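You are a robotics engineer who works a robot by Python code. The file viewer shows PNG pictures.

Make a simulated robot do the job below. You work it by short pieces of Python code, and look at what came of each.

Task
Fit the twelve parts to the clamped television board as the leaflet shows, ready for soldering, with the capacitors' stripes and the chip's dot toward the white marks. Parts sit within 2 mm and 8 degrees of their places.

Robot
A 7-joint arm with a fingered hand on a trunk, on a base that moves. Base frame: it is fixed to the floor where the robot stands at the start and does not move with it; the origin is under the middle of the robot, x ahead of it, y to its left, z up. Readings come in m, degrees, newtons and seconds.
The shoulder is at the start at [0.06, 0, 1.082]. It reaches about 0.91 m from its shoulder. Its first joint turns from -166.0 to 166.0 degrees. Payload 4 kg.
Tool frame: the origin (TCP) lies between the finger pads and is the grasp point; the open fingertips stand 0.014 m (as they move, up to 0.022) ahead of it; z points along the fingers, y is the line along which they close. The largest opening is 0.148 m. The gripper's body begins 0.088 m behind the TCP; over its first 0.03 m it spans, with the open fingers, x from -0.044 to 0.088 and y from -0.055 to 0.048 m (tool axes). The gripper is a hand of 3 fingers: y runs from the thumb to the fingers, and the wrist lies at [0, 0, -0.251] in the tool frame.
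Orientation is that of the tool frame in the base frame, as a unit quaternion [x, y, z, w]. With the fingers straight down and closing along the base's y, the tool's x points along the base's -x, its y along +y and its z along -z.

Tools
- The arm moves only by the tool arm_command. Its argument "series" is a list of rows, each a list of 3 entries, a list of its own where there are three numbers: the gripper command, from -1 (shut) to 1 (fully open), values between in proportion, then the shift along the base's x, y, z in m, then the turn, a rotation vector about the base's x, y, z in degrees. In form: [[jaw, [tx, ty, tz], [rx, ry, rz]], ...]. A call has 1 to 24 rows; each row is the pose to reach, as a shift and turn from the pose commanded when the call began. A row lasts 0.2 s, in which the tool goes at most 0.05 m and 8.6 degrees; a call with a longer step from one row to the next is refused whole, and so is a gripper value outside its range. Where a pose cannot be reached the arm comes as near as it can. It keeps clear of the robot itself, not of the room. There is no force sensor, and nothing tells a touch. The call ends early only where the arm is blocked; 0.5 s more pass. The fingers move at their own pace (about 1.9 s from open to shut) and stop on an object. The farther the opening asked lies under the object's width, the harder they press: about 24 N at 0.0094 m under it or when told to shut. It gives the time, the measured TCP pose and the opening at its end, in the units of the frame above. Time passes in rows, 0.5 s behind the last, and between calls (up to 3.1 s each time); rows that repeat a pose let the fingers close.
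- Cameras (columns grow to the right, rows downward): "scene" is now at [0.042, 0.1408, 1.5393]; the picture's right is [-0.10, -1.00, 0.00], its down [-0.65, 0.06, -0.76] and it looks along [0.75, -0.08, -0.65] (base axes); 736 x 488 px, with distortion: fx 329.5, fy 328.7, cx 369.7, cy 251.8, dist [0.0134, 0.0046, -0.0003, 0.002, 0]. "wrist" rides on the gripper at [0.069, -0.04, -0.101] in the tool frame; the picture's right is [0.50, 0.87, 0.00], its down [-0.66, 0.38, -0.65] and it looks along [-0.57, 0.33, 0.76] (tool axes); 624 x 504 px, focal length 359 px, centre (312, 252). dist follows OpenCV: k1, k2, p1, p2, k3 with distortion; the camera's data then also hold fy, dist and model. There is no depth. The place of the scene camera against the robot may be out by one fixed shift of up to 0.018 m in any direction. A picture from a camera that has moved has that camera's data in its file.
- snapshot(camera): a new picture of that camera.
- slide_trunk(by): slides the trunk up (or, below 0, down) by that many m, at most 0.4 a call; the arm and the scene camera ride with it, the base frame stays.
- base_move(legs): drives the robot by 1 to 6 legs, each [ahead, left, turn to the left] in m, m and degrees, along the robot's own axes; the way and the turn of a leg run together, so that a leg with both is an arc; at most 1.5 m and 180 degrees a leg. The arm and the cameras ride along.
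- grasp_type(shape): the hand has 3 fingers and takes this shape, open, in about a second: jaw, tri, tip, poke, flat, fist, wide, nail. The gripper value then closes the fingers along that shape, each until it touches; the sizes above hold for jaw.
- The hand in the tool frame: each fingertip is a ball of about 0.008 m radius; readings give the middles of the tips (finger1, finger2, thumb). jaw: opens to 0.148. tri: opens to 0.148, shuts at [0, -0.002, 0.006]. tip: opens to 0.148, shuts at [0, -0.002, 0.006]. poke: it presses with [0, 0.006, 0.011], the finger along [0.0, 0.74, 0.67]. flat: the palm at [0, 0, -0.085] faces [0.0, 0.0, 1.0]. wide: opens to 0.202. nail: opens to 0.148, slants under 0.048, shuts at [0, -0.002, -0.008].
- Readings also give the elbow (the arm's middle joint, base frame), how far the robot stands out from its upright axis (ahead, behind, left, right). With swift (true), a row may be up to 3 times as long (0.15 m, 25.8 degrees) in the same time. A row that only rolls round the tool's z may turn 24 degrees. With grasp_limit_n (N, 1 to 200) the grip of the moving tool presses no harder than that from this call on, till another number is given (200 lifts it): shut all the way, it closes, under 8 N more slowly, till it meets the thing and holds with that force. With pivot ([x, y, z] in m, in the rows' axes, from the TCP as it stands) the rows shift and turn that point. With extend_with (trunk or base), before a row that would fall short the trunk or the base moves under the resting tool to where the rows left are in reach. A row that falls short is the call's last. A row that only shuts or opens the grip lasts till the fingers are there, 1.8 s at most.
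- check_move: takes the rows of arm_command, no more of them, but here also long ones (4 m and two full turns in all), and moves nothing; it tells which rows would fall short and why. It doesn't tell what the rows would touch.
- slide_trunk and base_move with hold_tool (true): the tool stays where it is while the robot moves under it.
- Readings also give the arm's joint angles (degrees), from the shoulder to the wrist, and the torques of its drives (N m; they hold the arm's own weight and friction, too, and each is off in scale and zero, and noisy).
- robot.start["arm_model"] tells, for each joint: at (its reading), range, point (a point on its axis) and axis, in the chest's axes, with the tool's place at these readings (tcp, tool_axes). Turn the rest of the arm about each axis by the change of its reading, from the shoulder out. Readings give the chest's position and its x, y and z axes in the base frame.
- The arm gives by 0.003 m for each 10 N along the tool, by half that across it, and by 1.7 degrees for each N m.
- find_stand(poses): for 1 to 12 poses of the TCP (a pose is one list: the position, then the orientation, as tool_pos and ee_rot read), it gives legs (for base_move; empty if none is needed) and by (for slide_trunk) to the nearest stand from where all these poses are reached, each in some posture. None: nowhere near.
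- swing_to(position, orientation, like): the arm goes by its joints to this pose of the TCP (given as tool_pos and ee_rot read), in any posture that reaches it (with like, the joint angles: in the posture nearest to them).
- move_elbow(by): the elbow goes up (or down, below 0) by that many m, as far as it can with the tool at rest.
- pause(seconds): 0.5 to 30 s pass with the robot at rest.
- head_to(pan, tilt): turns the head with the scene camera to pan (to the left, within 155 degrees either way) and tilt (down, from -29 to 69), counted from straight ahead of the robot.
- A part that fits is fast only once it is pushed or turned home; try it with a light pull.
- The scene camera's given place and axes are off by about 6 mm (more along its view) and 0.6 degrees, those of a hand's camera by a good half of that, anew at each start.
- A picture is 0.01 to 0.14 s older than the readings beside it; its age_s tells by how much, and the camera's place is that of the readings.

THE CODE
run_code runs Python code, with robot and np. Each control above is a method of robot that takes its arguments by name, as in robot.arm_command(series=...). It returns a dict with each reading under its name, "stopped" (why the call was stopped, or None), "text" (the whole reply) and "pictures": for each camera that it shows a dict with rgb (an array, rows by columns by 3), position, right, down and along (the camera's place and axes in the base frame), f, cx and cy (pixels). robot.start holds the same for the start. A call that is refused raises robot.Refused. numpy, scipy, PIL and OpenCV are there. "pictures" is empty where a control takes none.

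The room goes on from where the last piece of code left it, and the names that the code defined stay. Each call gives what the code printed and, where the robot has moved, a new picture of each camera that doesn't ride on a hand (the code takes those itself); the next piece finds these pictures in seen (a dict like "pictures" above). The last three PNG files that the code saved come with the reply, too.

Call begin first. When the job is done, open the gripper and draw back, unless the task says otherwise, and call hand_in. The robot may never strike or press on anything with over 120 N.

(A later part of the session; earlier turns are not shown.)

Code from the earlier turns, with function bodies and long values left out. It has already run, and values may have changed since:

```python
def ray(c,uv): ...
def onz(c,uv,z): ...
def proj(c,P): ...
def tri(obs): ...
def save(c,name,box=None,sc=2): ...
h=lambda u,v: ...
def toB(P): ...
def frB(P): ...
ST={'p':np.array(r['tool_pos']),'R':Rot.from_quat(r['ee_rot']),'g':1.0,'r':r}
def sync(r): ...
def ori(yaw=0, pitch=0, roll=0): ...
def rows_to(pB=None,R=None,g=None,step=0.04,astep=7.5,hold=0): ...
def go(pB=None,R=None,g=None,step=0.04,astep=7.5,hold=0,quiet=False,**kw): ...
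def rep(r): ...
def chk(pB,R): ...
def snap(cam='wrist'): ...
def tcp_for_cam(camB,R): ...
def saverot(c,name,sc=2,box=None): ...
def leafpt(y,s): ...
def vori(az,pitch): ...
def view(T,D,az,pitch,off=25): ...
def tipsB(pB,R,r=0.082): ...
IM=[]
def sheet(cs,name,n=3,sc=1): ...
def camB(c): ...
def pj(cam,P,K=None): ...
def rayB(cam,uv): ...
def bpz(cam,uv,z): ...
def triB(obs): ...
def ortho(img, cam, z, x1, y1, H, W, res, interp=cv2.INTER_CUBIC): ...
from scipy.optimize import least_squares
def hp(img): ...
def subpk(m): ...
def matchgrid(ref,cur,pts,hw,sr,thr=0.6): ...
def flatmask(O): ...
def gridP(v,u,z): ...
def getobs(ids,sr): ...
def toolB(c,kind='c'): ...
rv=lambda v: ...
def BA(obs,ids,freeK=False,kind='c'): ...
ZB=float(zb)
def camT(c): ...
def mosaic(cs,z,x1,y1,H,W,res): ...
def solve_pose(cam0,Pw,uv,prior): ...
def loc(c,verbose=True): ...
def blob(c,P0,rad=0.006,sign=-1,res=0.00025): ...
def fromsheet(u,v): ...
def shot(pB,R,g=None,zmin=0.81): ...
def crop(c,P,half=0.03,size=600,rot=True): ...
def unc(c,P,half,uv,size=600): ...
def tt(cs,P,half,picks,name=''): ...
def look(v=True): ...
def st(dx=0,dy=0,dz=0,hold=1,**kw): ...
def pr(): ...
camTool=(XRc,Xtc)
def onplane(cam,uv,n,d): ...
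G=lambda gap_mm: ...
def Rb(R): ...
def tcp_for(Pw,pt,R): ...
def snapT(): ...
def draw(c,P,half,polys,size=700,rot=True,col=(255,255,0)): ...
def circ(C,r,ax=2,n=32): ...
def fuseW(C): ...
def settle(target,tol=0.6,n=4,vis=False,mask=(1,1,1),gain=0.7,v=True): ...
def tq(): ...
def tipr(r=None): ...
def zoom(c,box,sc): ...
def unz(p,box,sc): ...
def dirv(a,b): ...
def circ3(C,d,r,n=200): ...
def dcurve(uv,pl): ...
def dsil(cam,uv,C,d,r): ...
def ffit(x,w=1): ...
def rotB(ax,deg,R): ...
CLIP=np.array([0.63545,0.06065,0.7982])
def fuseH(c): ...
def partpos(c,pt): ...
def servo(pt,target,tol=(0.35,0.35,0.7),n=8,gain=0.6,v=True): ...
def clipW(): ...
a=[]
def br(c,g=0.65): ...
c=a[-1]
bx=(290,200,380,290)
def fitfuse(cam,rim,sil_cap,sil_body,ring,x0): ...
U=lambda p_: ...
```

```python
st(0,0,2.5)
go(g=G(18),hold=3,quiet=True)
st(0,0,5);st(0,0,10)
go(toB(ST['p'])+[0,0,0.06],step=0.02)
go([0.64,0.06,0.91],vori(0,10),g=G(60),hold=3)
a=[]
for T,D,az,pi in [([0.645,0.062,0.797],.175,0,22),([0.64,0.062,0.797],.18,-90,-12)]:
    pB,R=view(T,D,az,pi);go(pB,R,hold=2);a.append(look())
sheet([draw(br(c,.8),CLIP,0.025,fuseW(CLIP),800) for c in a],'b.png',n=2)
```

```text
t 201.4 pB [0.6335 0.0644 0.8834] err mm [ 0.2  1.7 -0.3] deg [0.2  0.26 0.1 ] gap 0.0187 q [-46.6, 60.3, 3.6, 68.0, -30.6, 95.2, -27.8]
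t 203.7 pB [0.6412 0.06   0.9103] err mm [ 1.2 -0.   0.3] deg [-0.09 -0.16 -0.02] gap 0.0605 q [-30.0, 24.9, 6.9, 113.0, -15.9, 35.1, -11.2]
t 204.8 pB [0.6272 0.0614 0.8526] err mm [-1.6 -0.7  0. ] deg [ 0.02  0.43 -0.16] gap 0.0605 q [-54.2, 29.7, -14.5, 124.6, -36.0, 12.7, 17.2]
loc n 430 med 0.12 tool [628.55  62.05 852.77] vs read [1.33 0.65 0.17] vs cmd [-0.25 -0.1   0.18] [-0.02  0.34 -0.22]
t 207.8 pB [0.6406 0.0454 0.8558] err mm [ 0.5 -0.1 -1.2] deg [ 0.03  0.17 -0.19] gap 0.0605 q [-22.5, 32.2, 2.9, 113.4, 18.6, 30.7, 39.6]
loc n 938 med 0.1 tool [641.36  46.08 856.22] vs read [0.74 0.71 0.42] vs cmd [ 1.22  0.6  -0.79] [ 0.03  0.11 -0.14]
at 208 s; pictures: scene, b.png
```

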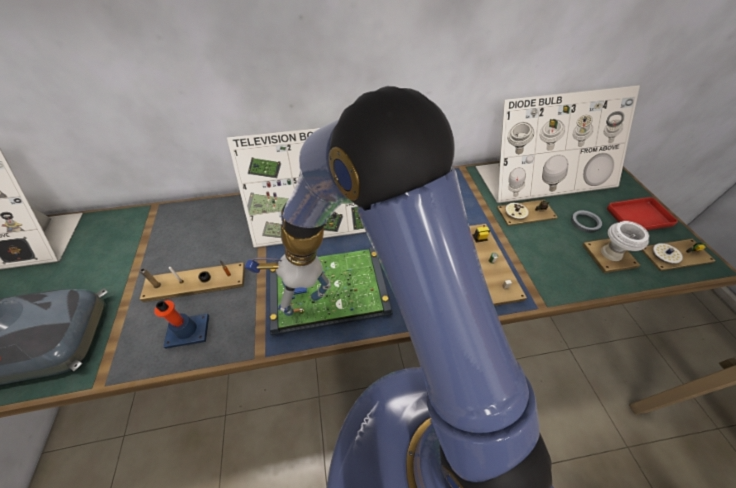

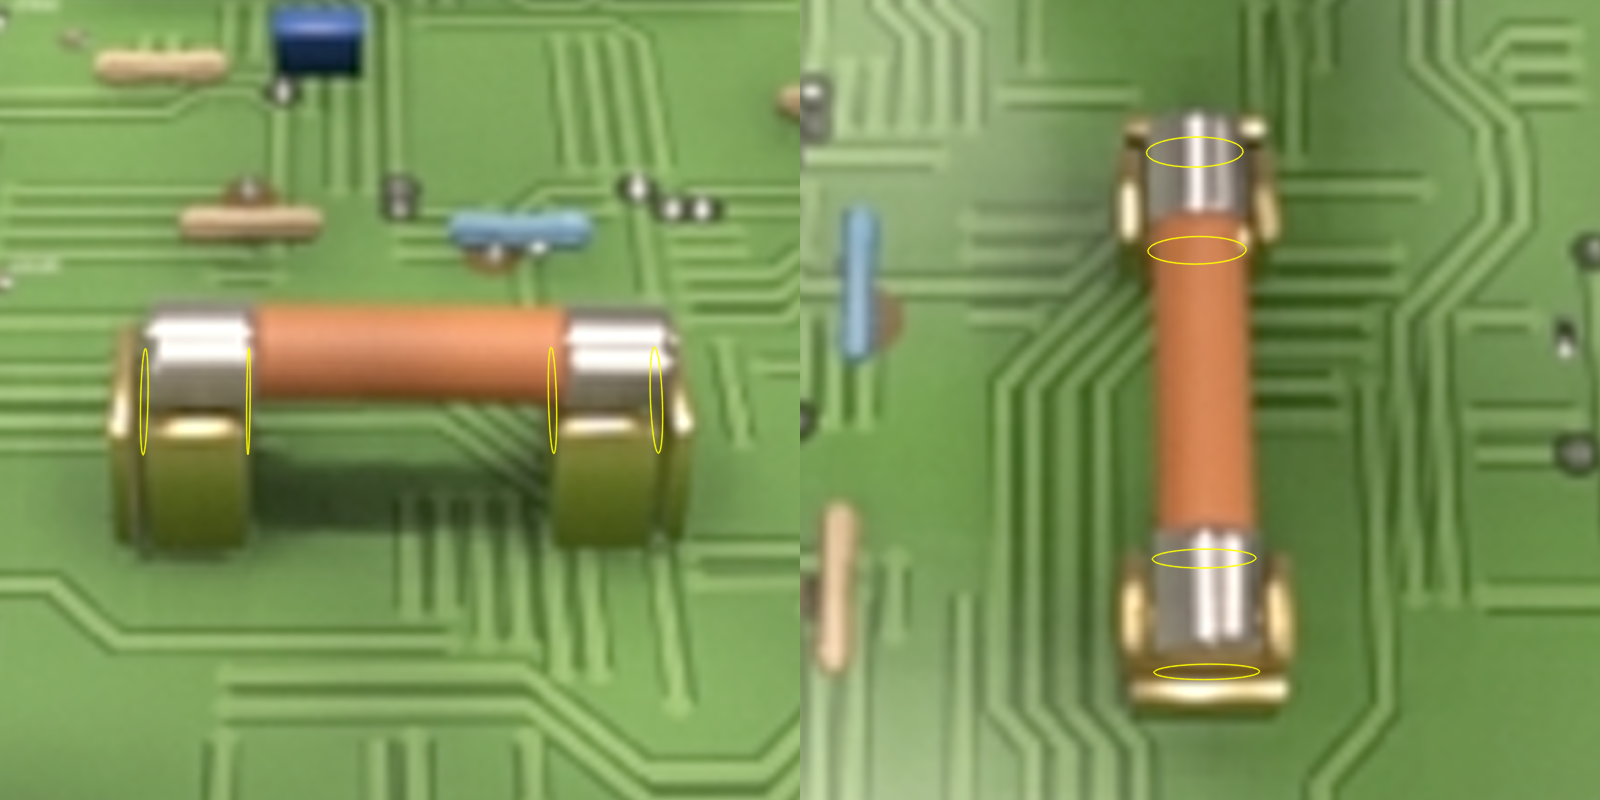

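```python
go([0.638,0.06,0.87],vori(0,0),g=-1,hold=8,grasp_limit_n=200)
tg=np.array([CLIP[0]+0.0025,CLIP[1],0.826])
go(tg+[0,0,0.01],step=0.02,hold=1);go(tg,step=0.01,hold=1);c=servo(np.zeros(3),tg);t0=np.array(tq())
a=[c]
for k in range(7):
    st(0,0,-1.5 if k>0 else -4);c=look(False);a.append(c)
    print((toB(ST['p'])*1000).round(1),(c['tool'][1]*1000).round(1),(np.array(tq())-t0).round(2),tipr())
sheet([draw(br(c,.8),CLIP,0.025,fuseW(CLIP),500) for c in a],'b.png',n=4)
```

```text
t 212.1 pB [0.6386 0.0601 0.8692] err mm [ 0.6  0.1 -0.8] deg [ 0.06  0.1  -0.01] gap 0.0 q [-20.6, 34.3, 15.4, 106.2, -13.0, 41.2, -16.5]
t 212.9 pB [0.64   0.0597 0.8364] err mm [ 2.  -1.   0.4] deg [ 0.06  0.1  -0.01] gap 0.0 q [-21.5, 38.3, 14.1, 106.7, -14.4, 36.8, -15.6]
t 213.6 pB [0.6401 0.0604 0.8254] err mm [ 2.2 -0.2 -0.6] deg [ 0.06  0.1  -0.01] gap 0.0 q [-22.0, 39.6, 13.6, 106.5, -14.8, 35.6, -15.2]
servo 7 err [-0.31 -0.11  0.7 ] ok True tq [0.52, -11.37, 1.85, -4.48, -0.06, 0.07, 0.02] gap 0.0
[636.6  59.9 822.4] [637.7  60.6 822. ] [-0.3   0.05 -0.26  0.38 -0.06 -0.08  0.04] (array([7.1, 7.2, 3.6]), array([5.7, 5.4, 6.6]), 0.0)
[636.6  59.9 820.9] [637.6  60.6 820.8] [ 0.04 -0.25  0.02  0.08  0.03 -0.11  0.  ] (array([7.1, 7.2, 3.6]), array([5.7, 5.4, 6.6]), 0.0)
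[636.6  59.9 819.4] [637.5  60.4 820.3] [-0.14  1.19 -0.55  0.5  -0.06  0.22  0.05] (array([7.1, 7.2, 3.6]), array([5.7, 5.4, 6.6]), 0.0)
[636.6  59.9 817.9] [637.6  60.8 818.8] [-0.03  1.12 -0.48  0.8  -0.04 -0.05  0.02] (array([7.1, 7.2, 3.6]), array([5.7, 5.4, 6.6]), 0.0)
[636.6  59.9 816.4] [637.8  60.7 818.1] [ 0.59  1.83 -0.65  1.95 -0.09  0.18 -0.04] (array([7. , 7.2, 3.6]), array([6.3, 5.4, 6.6]), 0.0)
[636.6  59.9 814.9] [637.8  60.6 817.6] [ 0.62  2.26 -1.    1.77 -0.15  0.05 -0.02] (array([6. , 7.2, 3.6]), array([5.6, 5.4, 6.6]), 0.0)
[636.6  59.9 813.4] [637.8  60.6 816.8] [ 0.68  2.67 -1.06  2.11 -0.21  0.11 -0.03] (array([6. , 7.2, 3.6]), array([5.6, 5.4, 6.6]), 0.0)
at 221 s; pictures: scene, b.png
```

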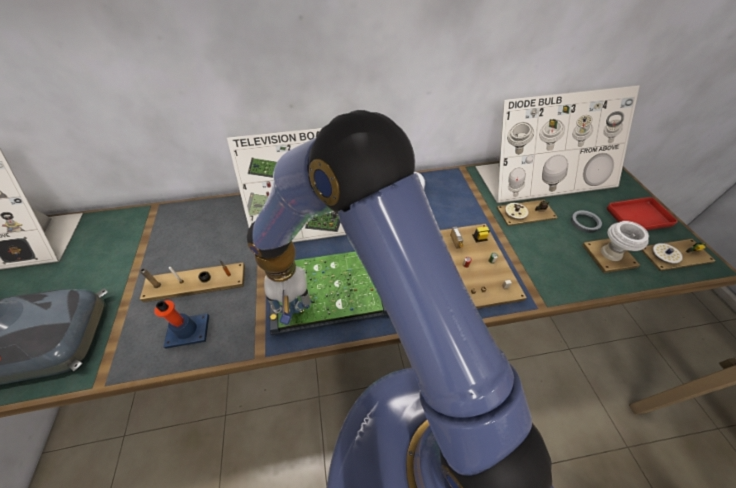

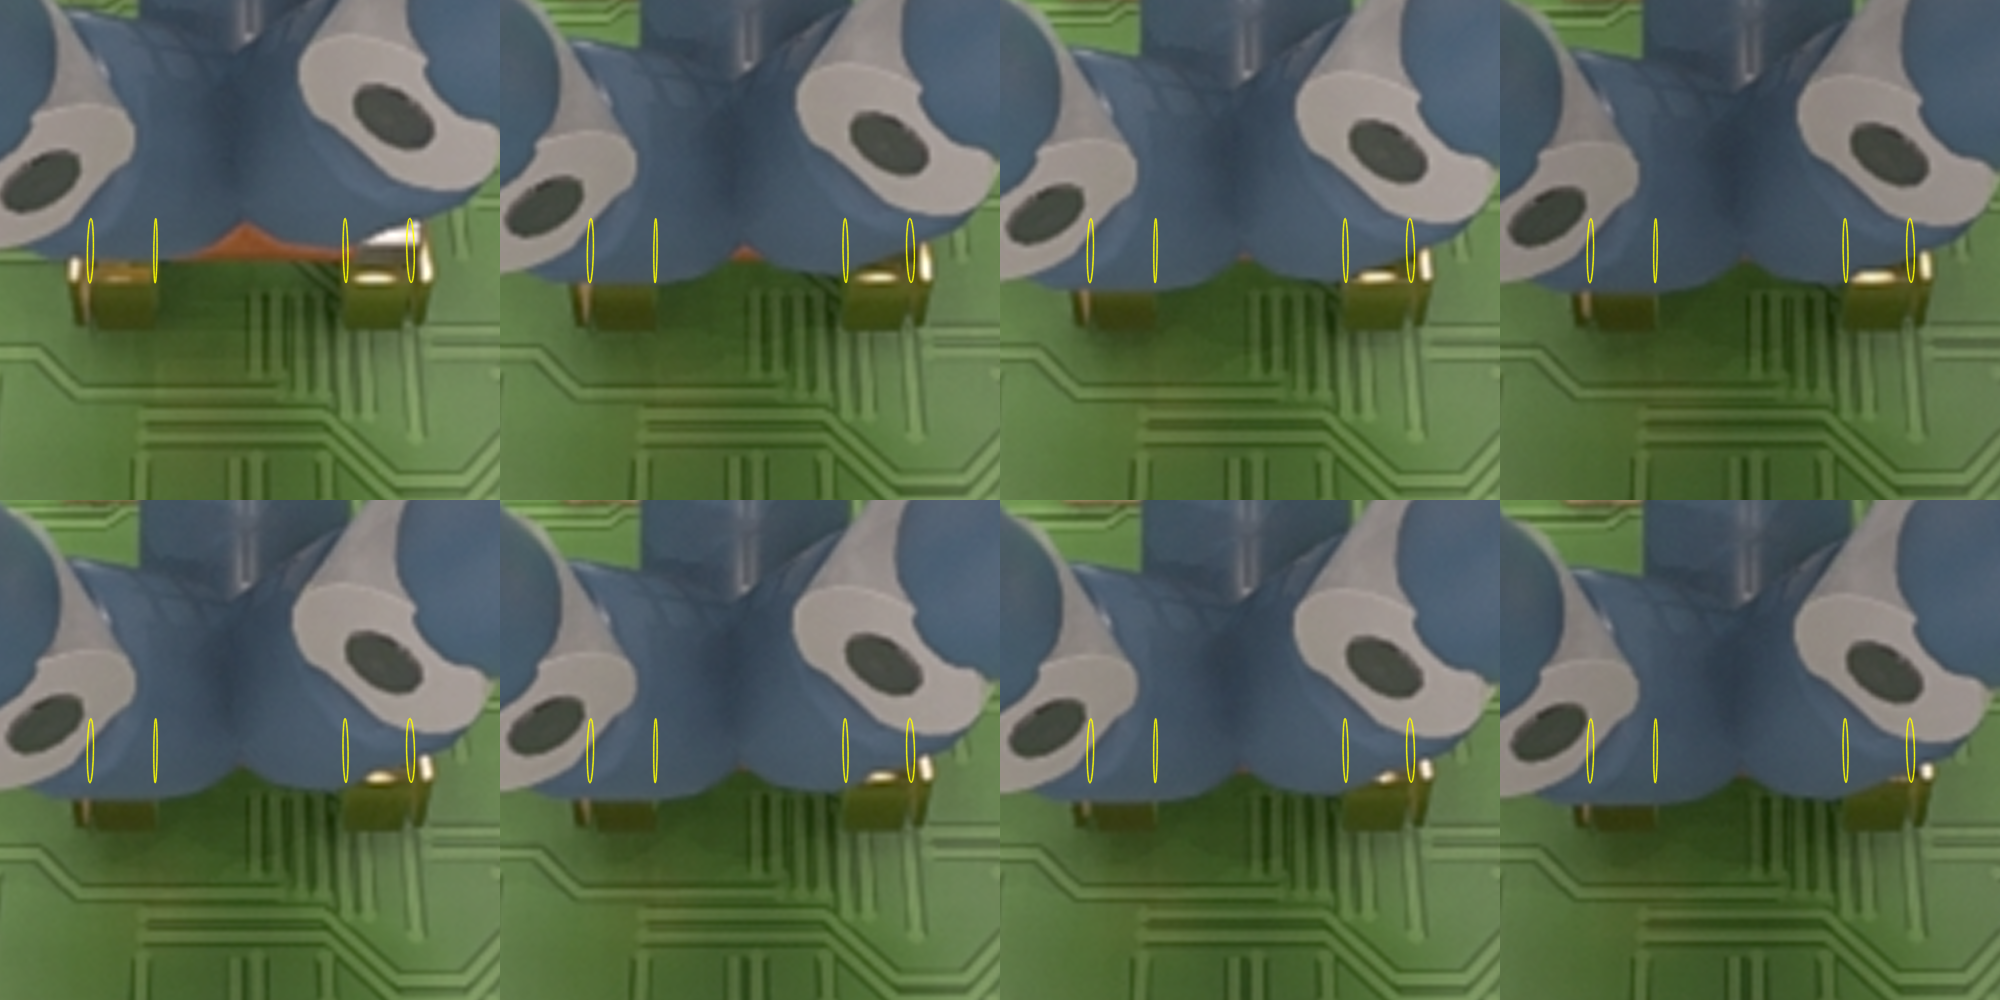

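```python
for k in range(4):
    st(0,0,-1.5);c=look(False)
    print((toB(ST['p'])*1000).round(1),(c['tool'][1]*1000).round(1),(np.array(tq())-t0).round(2),tipr())
go(toB(ST['p'])+[0,0,0.05],step=0.01)
pB,R=view([0.645,0.062,0.797],.175,0,22);go(pB,R,g=G(60),hold=5);c=look()
save(draw(br(c,.8),CLIP,0.025,fuseW(CLIP),800),'b.png',sc=1)
```

```text
[636.6  59.9 811.9] [637.9  60.9 816.5] [ 0.19  3.68 -0.83  2.09 -0.1  -0.32  0.  ] (array([6. , 7.2, 3.6]), array([5.6, 5.4, 6.6]), 0.0)
[636.6  59.9 810.4] [637.8  60.9 816.2] [ 0.66  5.39 -1.4   3.45 -0.18 -0.16 -0.03] (array([6. , 7.2, 3.6]), array([5.6, 5.4, 6.6]), 0.0)
[636.6  59.9 808.9] [638.1  61.1 816.2] [ 0.33  6.19 -1.68  2.49 -0.33 -1.05  0.01] (array([6. , 7.2, 3.6]), array([5.6, 5.4, 6.6]), 0.0)
[636.6  59.9 807.4] [638.   61.1 816.1] [-0.14  6.93 -1.22  3.72 -0.11 -1.06  0.02] (array([6. , 7.2, 3.6]), array([5.6, 5.4, 6.6]), 0.0)
t 225.0 pB [0.6385 0.0584 0.8596] err mm [ 1.9 -1.4  2.2] deg [ 0.1  -0.06 -0.12] gap 0.0 q [-20.9, 35.3, 15.0, 106.9, -13.4, 39.5, -16.1]
t 226.7 pB [0.6308 0.0613 0.8529] err mm [ 2.  -0.8  0.3] deg [-0.27  0.02  0.13] gap 0.0601 q [-54.1, 30.0, -14.5, 124.3, -37.1, 12.7, 17.9]
loc n 416 med 0.1 tool [631.05  62.06 852.31] vs read [ 0.26  0.73 -0.59] vs cmd [ 2.26 -0.08 -0.27] [-0.29  0.02  0.12]
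at 227 s; pictures: scene, b.png
```

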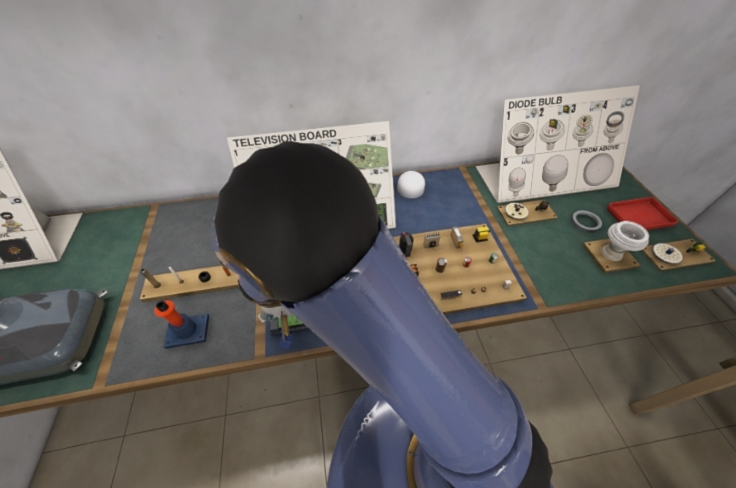

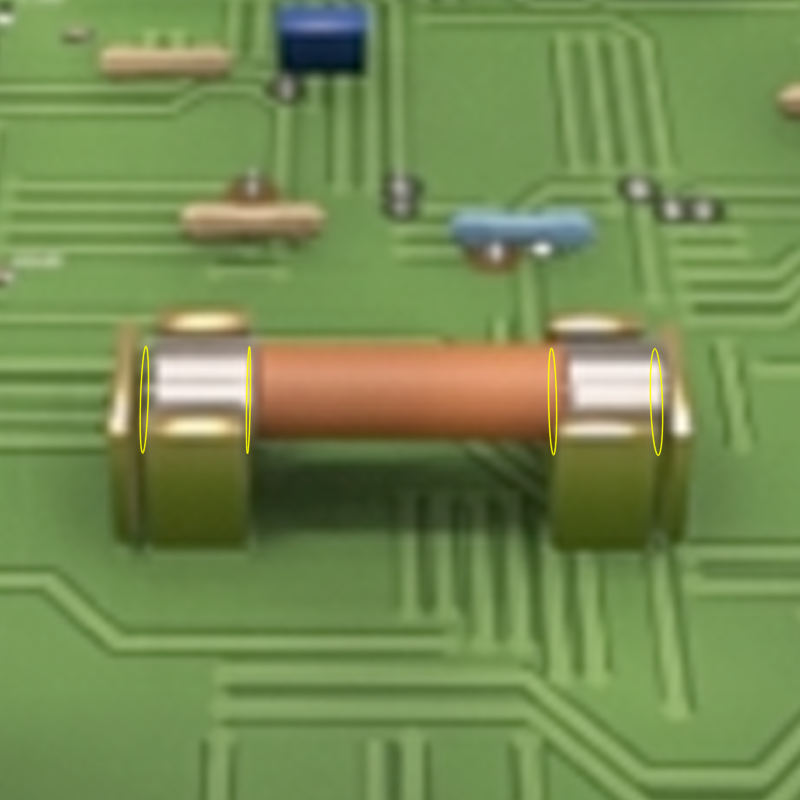

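```python
print(len(IM))
o=[]
for c_ in IM[-4:-1]:
    pl=[[[0.6315,0.0507,z_],[0.6394,0.0507,z_]] for z_ in (ZB,0.7959,0.801)]
    o+=[draw(br(c_,.6),[0.6355,0.049,0.797],0.010,pl,600),draw(br(c_,.6),[0.6355,0.049,0.797],0.010,[],600)]
sheet(o[0::2]+o[1::2],'b.png')
```

```text
29
at 227 s; pictures: b.png
```

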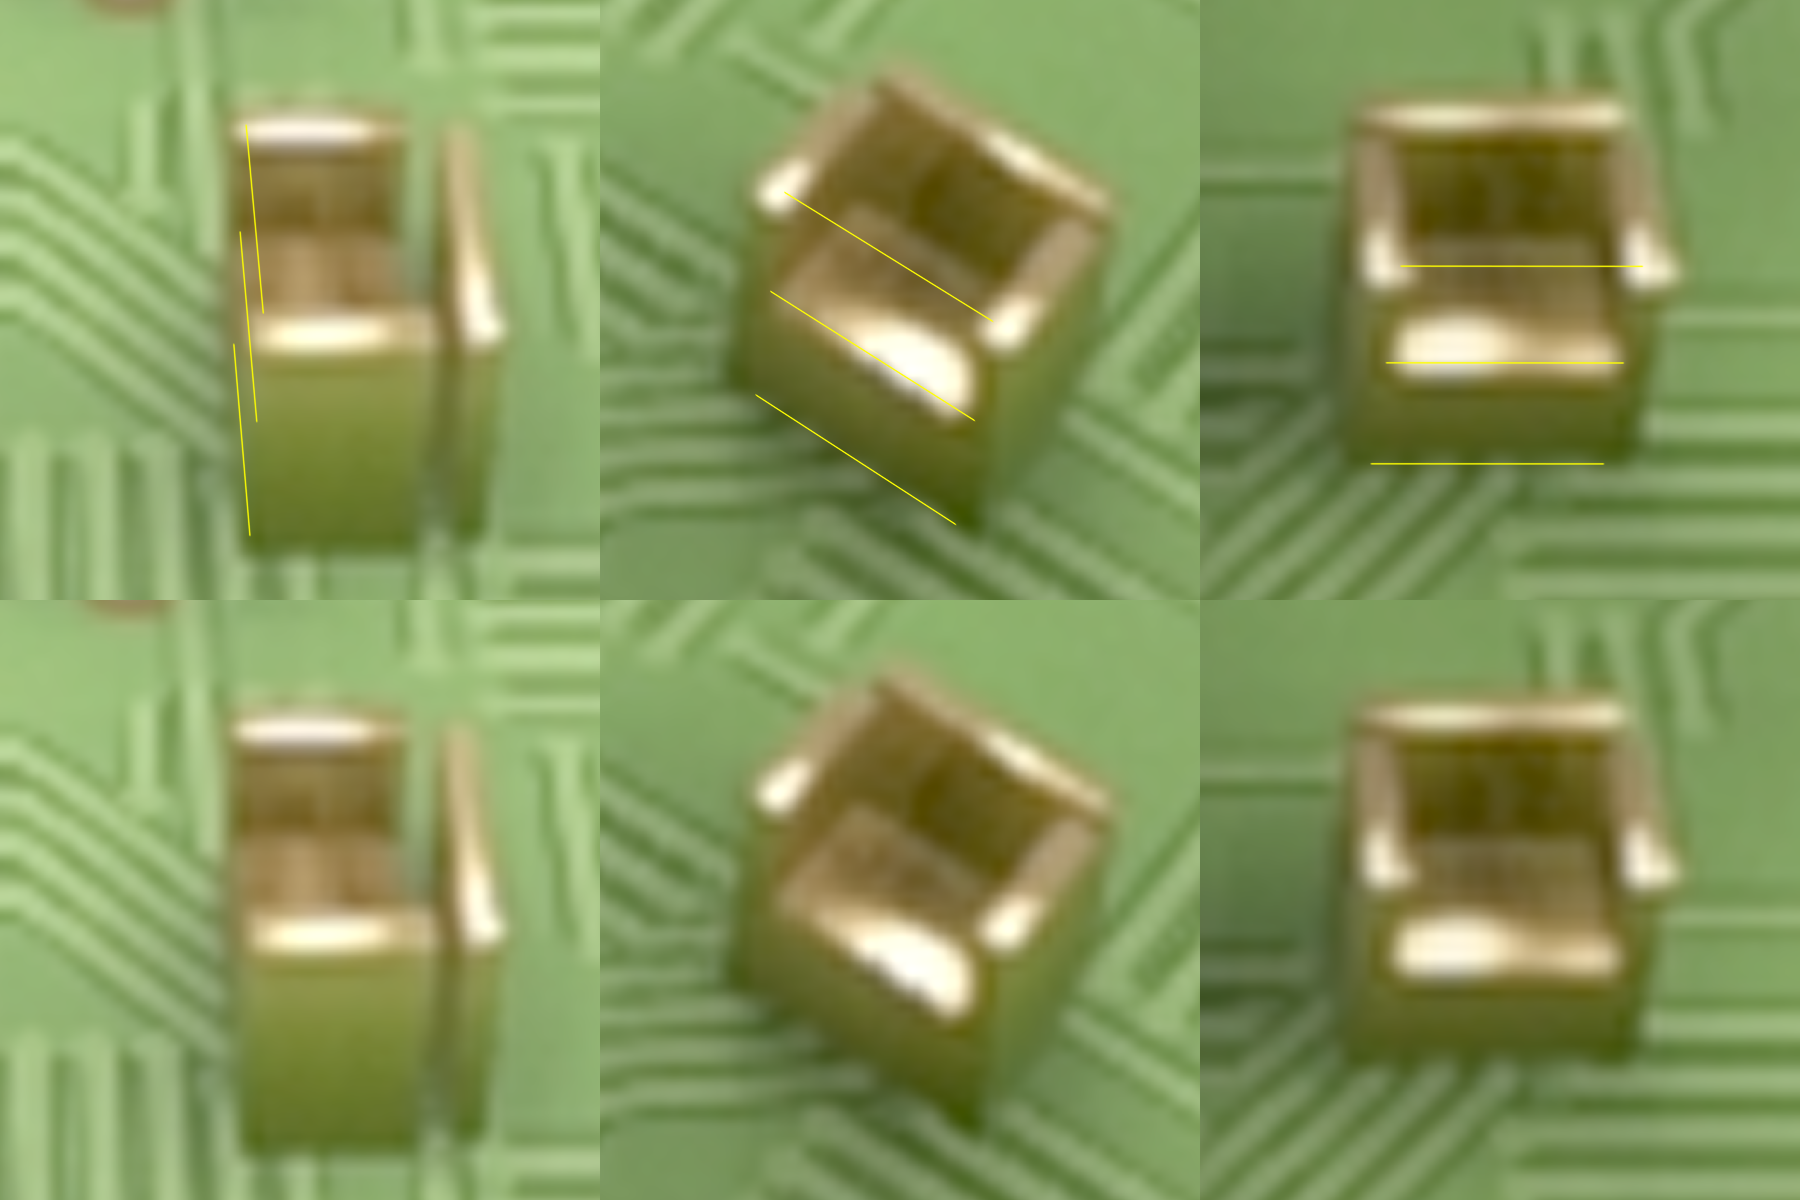

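```python
def rectW(C,hx,hy,z=None):
    C=np.array(C,float)
    if z is not None: C[2]=z
    return [C+[a*hx,b*hy,0] for a,b in [(1,1),(1,-1),(-1,-1),(-1,1),(1,1)]]
def goyaw(pB,yaw0,yaw1,**kw):
    n=int(np.ceil(abs(yaw1-yaw0)/120));n=max(n,1);p0=toB(ST['p'])
    for k in range(1,n+1): r=go(p0+(np.array(pB)-p0)*k/n,ori(yaw0+(yaw1-yaw0)*k/n),quiet=k<n,**kw)
    return r
CHIP=np.array([0.6203,-0.3242,0.787])
go([0.63,0.04,0.92],ori(-40))
R=ori(-90);pg=tcp_for([CHIP[0],CHIP[1],0.7923],[0,-0.0052,0],R);print(pg)
go([pg[0],pg[1],0.90],R,g=G(44))
go(pg+[0,0,0.03],step=0.025,hold=1);go(pg+[0,0,0.014],step=0.01,hold=1);settle(pg+[0,0,0.014])
c=snapT();save(draw(c,CHIP,0.05,[rectW(CHIP,.007,.026)],1000),'b.png',sc=1)
```

```text
t 228.0 pB [0.6311 0.0402 0.9179] err mm [ 1.1  0.2 -2.1] deg [-0.16 -0.03 -0.12] gap 0.06 q [-20.6, 26.5, 12.9, 108.3, -8.2, 46.1, -11.8]
[ 0.6255 -0.3242  0.7923]
t 230.5 pB [ 0.6266 -0.3232  0.9004] err mm [1.1 1.  0.4] deg [ 0.08  0.31 -0.12] gap 0.0424 q [15.9, 22.7, -5.5, 118.3, 3.2, 39.5, -23.1]
t 231.6 pB [ 0.6267 -0.3234  0.8218] err mm [ 1.2  0.8 -0.5] deg [-0.08  0.35 -0.12] gap 0.0426 q [16.9, 33.1, -4.2, 119.7, 4.5, 27.6, -24.1]
t 232.5 pB [ 0.6272 -0.3241  0.8073] err mm [1.7 0.1 1. ] deg [-0.02  0.26 -0.12] gap 0.0426 q [17.3, 35.4, -3.8, 119.6, 4.7, 25.3, -24.4]
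settle 1 [-0.01  0.25  0.2 ] cmd-target [-1.21 -0.09 -0.7 ]
at 233 s; pictures: scene, b.png
```

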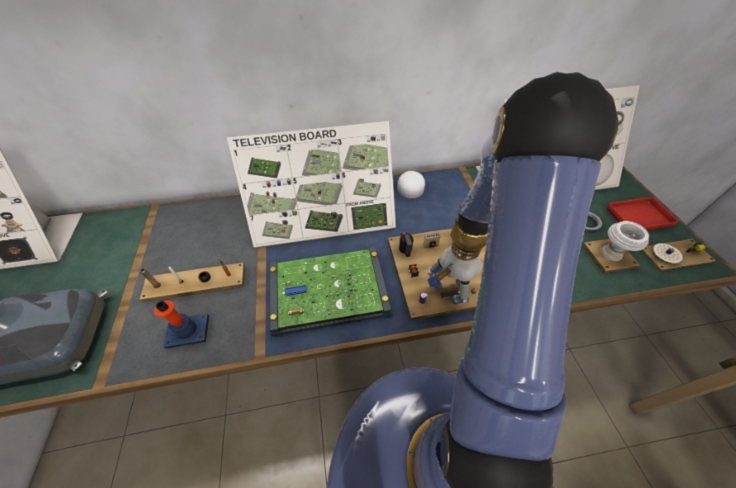

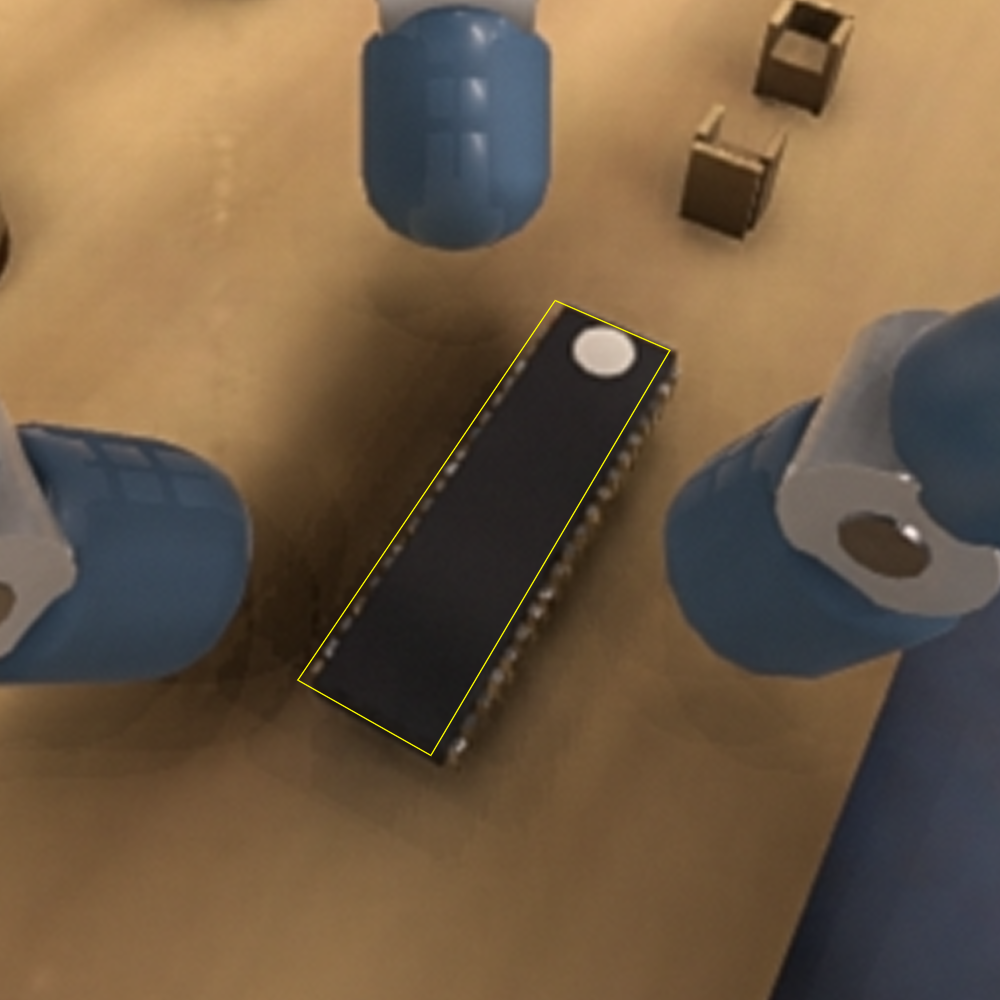

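```python
pg2=pg+[-0.0006,0,0]
st(-0.6,0,-7);st(0,0,-7);settle(pg2,tol=0.7)
c0=snapT();t0=np.array(tq())
go(g=G(30),hold=3,quiet=True,grasp_limit_n=8);print(tipr(),np.array(tq())-t0)
c1=snapT()
go(g=G(18),hold=6,quiet=True);print(tipr(),np.array(tq())-t0)
c2=snapT()
sheet([draw(br(c),CHIP,0.04,[rectW(CHIP,.007,.026)],650) for c in (c0,c1,c2)],'b.png')
```

```text
settle 3 [-0.47  1.03 -1.8 ] cmd-target [-1.11  1.37 -0.35]
(array([22.9, 22. , 23.7]), array([6.6, 5.7, 5.6]), 0.0294) [ 0.12 -0.2  -0.1   0.25 -0.02  0.11 -0.04]
(array([13. , 13.8, 17.3]), array([4.2, 3.9, 4.5]), 0.02) [ 0.08 -0.29  0.01  0.08 -0.02  0.01 -0.03]
at 240 s; pictures: scene, b.png
```

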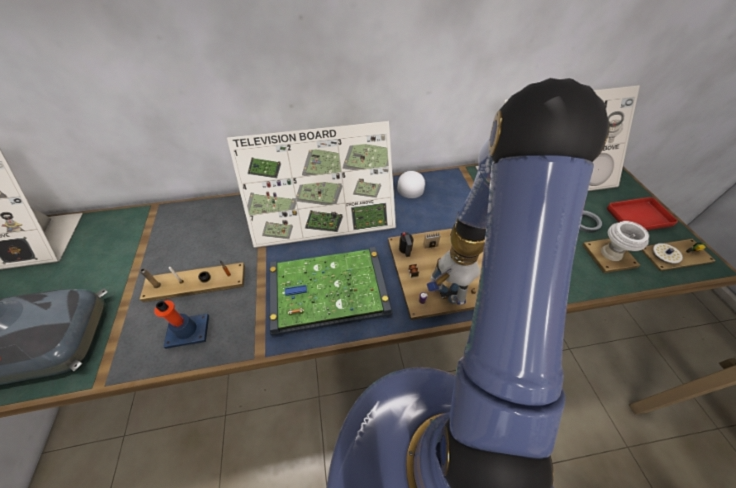

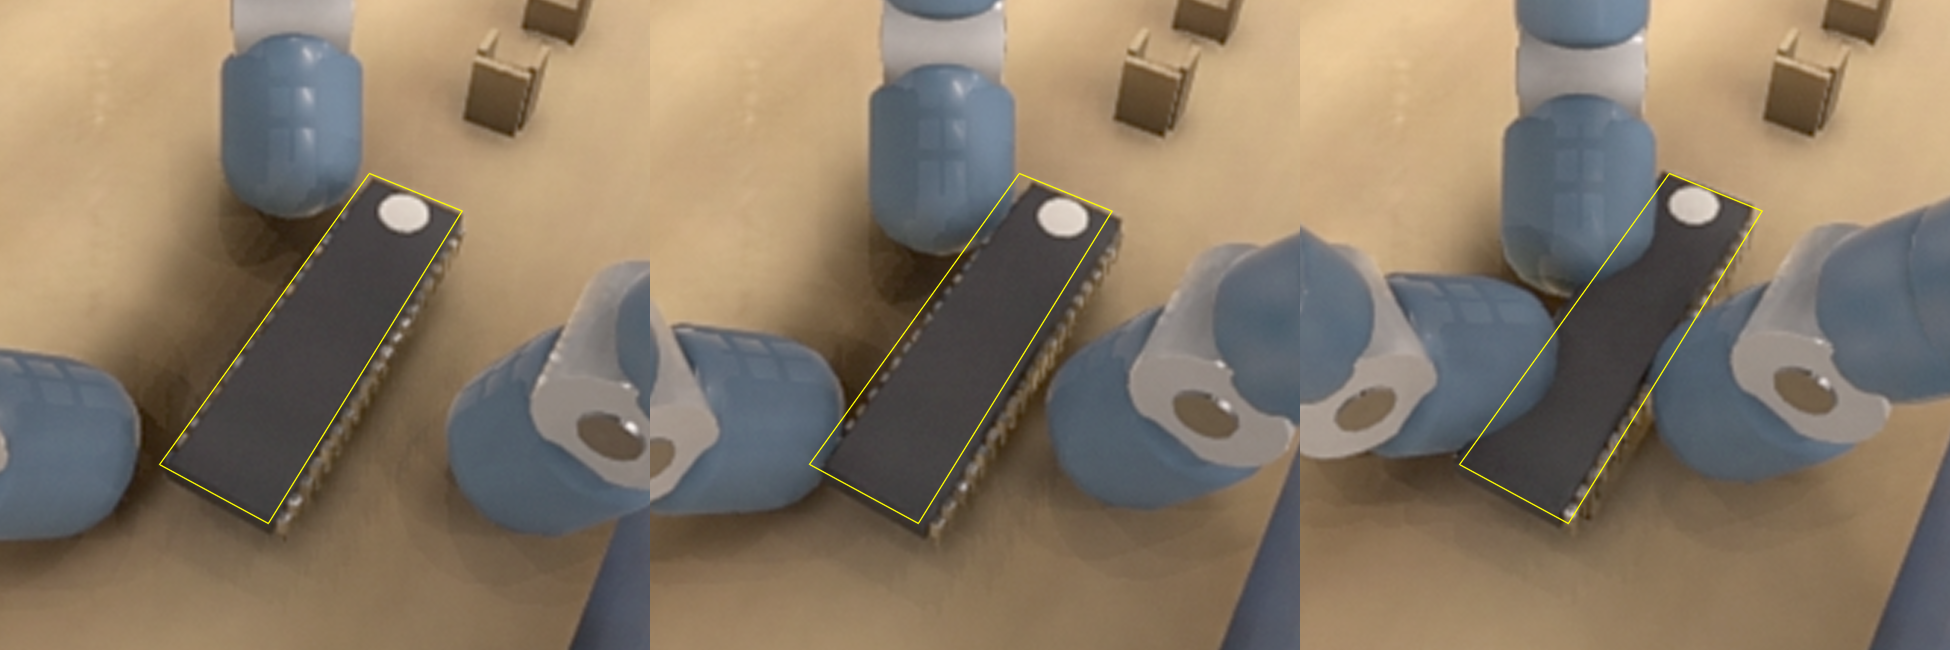

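```python
bx=(200,130,400,310)
save(np.hstack([zoom(br(c0,.55),bx,5),zoom(br(c2,.55),bx,5)]),'b.png',sc=1)
```

```text
at 240 s; pictures: b.png
```

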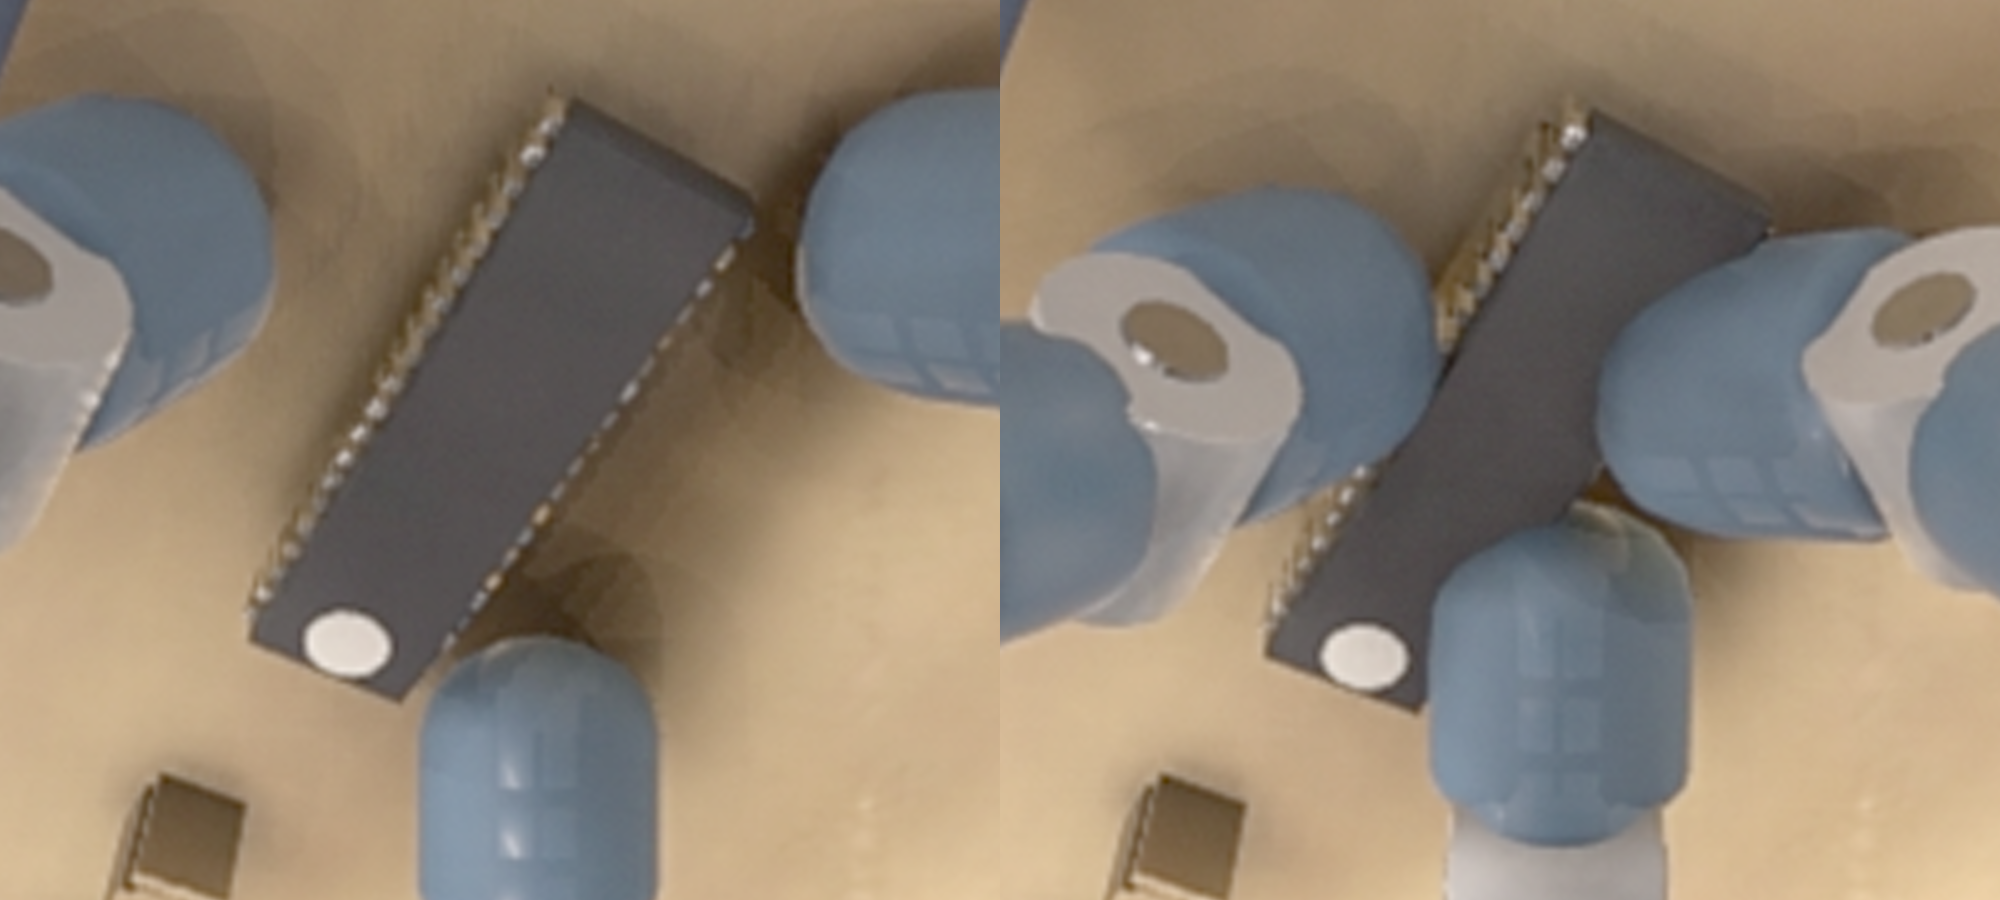

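```python
def pnp(cam,M,uv,R0,t0,prior=None):
    M=np.array(M,float)/1000
    def f(x):
        e=(pj(cam,M@(rv(x[:3])@R0).T+t0+x[3:])-uv).ravel()
        return e if prior is None else np.r_[e,x/np.array(prior)*0.3]
    s=least_squares(f,np.zeros(6),x_scale=[.01]*3+[.001]*3);x=s.x
    sd=np.sqrt(np.diag(np.linalg.inv(s.jac.T@s.jac)))*0.3
    print('pos',((t0+x[3:])*1000).round(2),'rot',np.degrees(x[:3]).round(1),'res',np.abs(s.fun).max().round(2),'sd',np.degrees(sd[:3]).round(1),(sd[3:]*1000).round(2))
    return rv(x[:3])@R0,t0+x[3:]
# chip frame = tool-aligned: x along chip (dot at -x), y across (thumb at -y), z down
MC=[(-26,-7,0),(-26,7,0),(26,-7,0),(26,-7,4),(26,7,0),(26,7,4),(-21.5,0,0)]
P0_=pnp(camTool,MC,unz([(249,637),(402,703),(563,122),(572,96),(750,225),(755,198),(348,643)],bx,5),np.eye(3),np.array([0,-.005,.005]))
P2_=pnp(camTool,MC,unz([(266,655),(418,716),(588,135),(594,109),(768,238),(774,213),(365,657)],bx,5),np.eye(3),np.array([0,-.005,.005]))
print(ST['r']['fingertips'])
```

```text
pos [-1.72 -4.37  4.01] rot [-3.7  2.2 -0.6] res 0.97 sd [0.6 0.4 0.1] [0.27 0.15 0.48]
pos [-2.28 -2.46  4.42] rot [-3.5  0.6 -0.3] res 1.16 sd [0.7 0.4 0.1] [0.27 0.16 0.48]
[[0.0099, 0.0085, 0.0042], [-0.011, 0.0084, 0.0039], [-0.0001, -0.0173, 0.0045]]
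at 240 s; pictures: none, as the robot has not moved
```

```python
cs=[]
for dz in (3,4):
    st(0,0,dz);print(tipr(),ST['r']['fingertips'],np.array(tq())-t0);cs.append(snapT())
save(np.hstack([zoom(br(c,.55),bx,5) for c in cs]),'b.png',sc=1)
```

```text
(array([12.4, 12.6, 17.3]), array([2.7, 4. , 4.5]), 0.02) [[0.0097, 0.0078, 0.0027], [-0.0092, 0.0086, 0.004], [-0.0001, -0.0173, 0.0045]] [ 0.18  0.13 -0.08  0.1  -0.03  0.12 -0.04]
(array([12.4, 12.6, 17.3]), array([2.7, 4. , 4.5]), 0.02) [[0.0097, 0.0078, 0.0027], [-0.0092, 0.0086, 0.004], [-0.0001, -0.0173, 0.0045]] [ 0.05 -0.26 -0.14 -0.01 -0.03  0.17 -0.03]
at 241 s; pictures: scene, b.png
```

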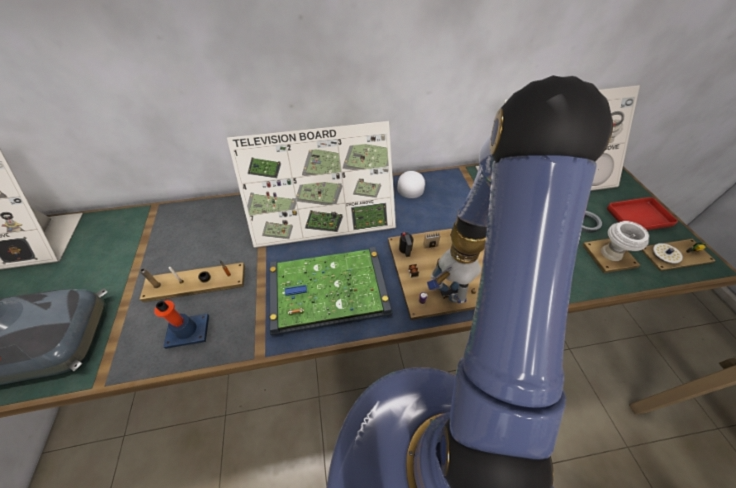

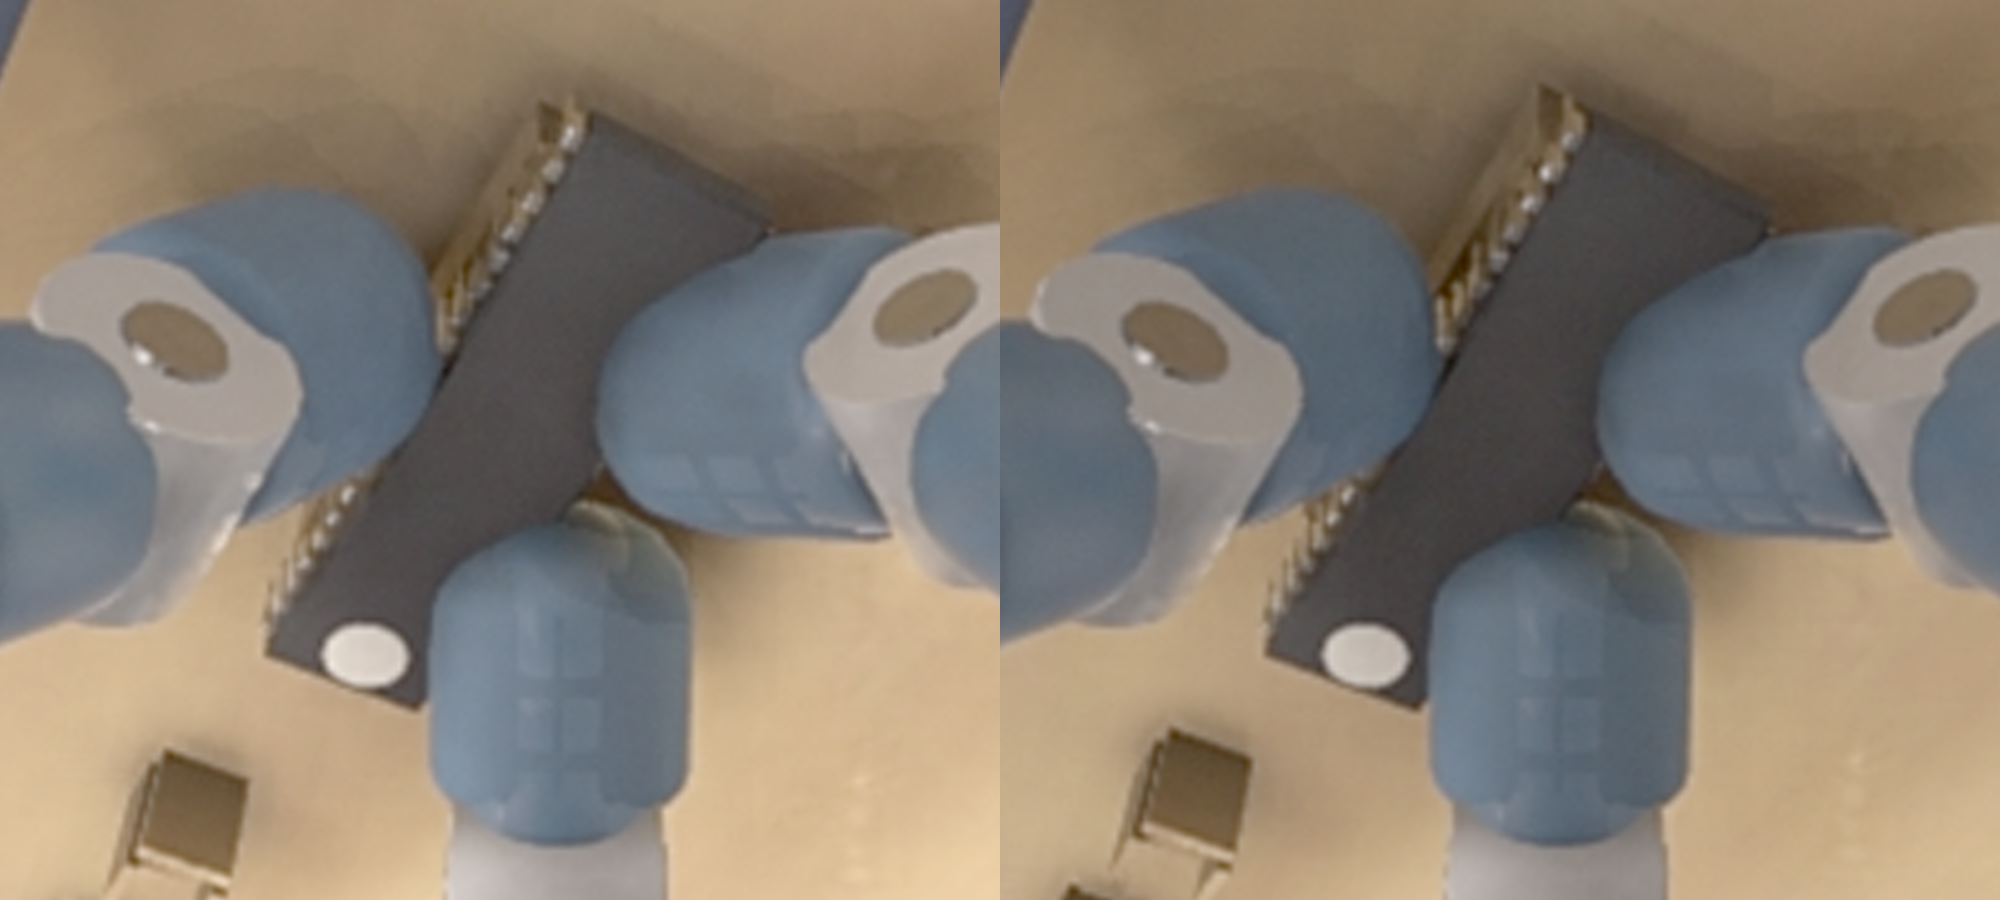

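```python
SOCK=np.array([0.69743,0.05865,0.7949])
go(toB(ST['p'])+[0,0,0.09],step=0.02)
go([0.66,-0.15,0.90],ori(-10),step=0.03,astep=6)
go([0.69,0.058,0.88],ori(60),step=0.03,astep=6)
R=ori(90)
pc=tcp_for(SOCK+[0,0,0.03],P2_[1],R);print(chk(pc,R))
go(pc+[0,0,0.02],R,step=0.02,astep=6);go(pc,hold=2,step=0.01)
c=look();print(tipr())
save(zoom(br(c,.6),(200,120,400,310),7),'b.png',sc=1)
```

```text
t 242.4 pB [ 0.6249 -0.323   0.8913] err mm [ 1.1 -0.1  2.4] deg [-0.22  0.14 -0.12] gap 0.02 q [16.1, 23.4, -5.2, 119.3, 3.0, 37.6, -23.0]
t 245.6 pB [ 0.659  -0.149   0.8991] err mm [-1.   1.  -0.9] deg [-0.25  0.33  0.23] gap 0.02 q [8.7, 24.5, 16.4, 116.5, -10.7, 40.6, -65.5]
t 248.4 pB [0.6933 0.0573 0.8804] err mm [ 3.3 -0.7  0.4] deg [ 0.28 -0.16  0.13] gap 0.02 q [-7.3, 41.8, 30.5, 95.1, -25.8, 50.1, -101.7]
every row is in reach
fingertips at the last pose, as now bent (base frame): [[0.588, 0.36, 0.826], [0.579, 0.378, 0.825], [0.605, 0.381, 0.824]]
t 249.7 pB [0.6981 0.056  0.8505] err mm [ 3.1 -0.4  1.2] deg [-0.2  -0.12  0.04] gap 0.02 q [-4.2, 47.3, 35.3, 94.5, -34.2, 49.5, -126.1]
t 250.7 pB [0.6983 0.0558 0.8292] err mm [ 3.4 -0.6 -0.1] deg [-0.2  -0.12 -0.02] gap 0.02 q [-4.9, 49.3, 34.0, 94.7, -35.6, 47.2, -125.1]
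loc n 405 med 0.11 tool [696.86  55.64 829.47] vs read [-1.47 -0.17  0.27] vs cmd [ 1.88 -0.73  0.16] [-0.16 -0.07 -0.11]
(array([12.4, 12.6, 17.3]), array([2.7, 4. , 4.5]), 0.02)
at 251 s; pictures: scene, b.png
```

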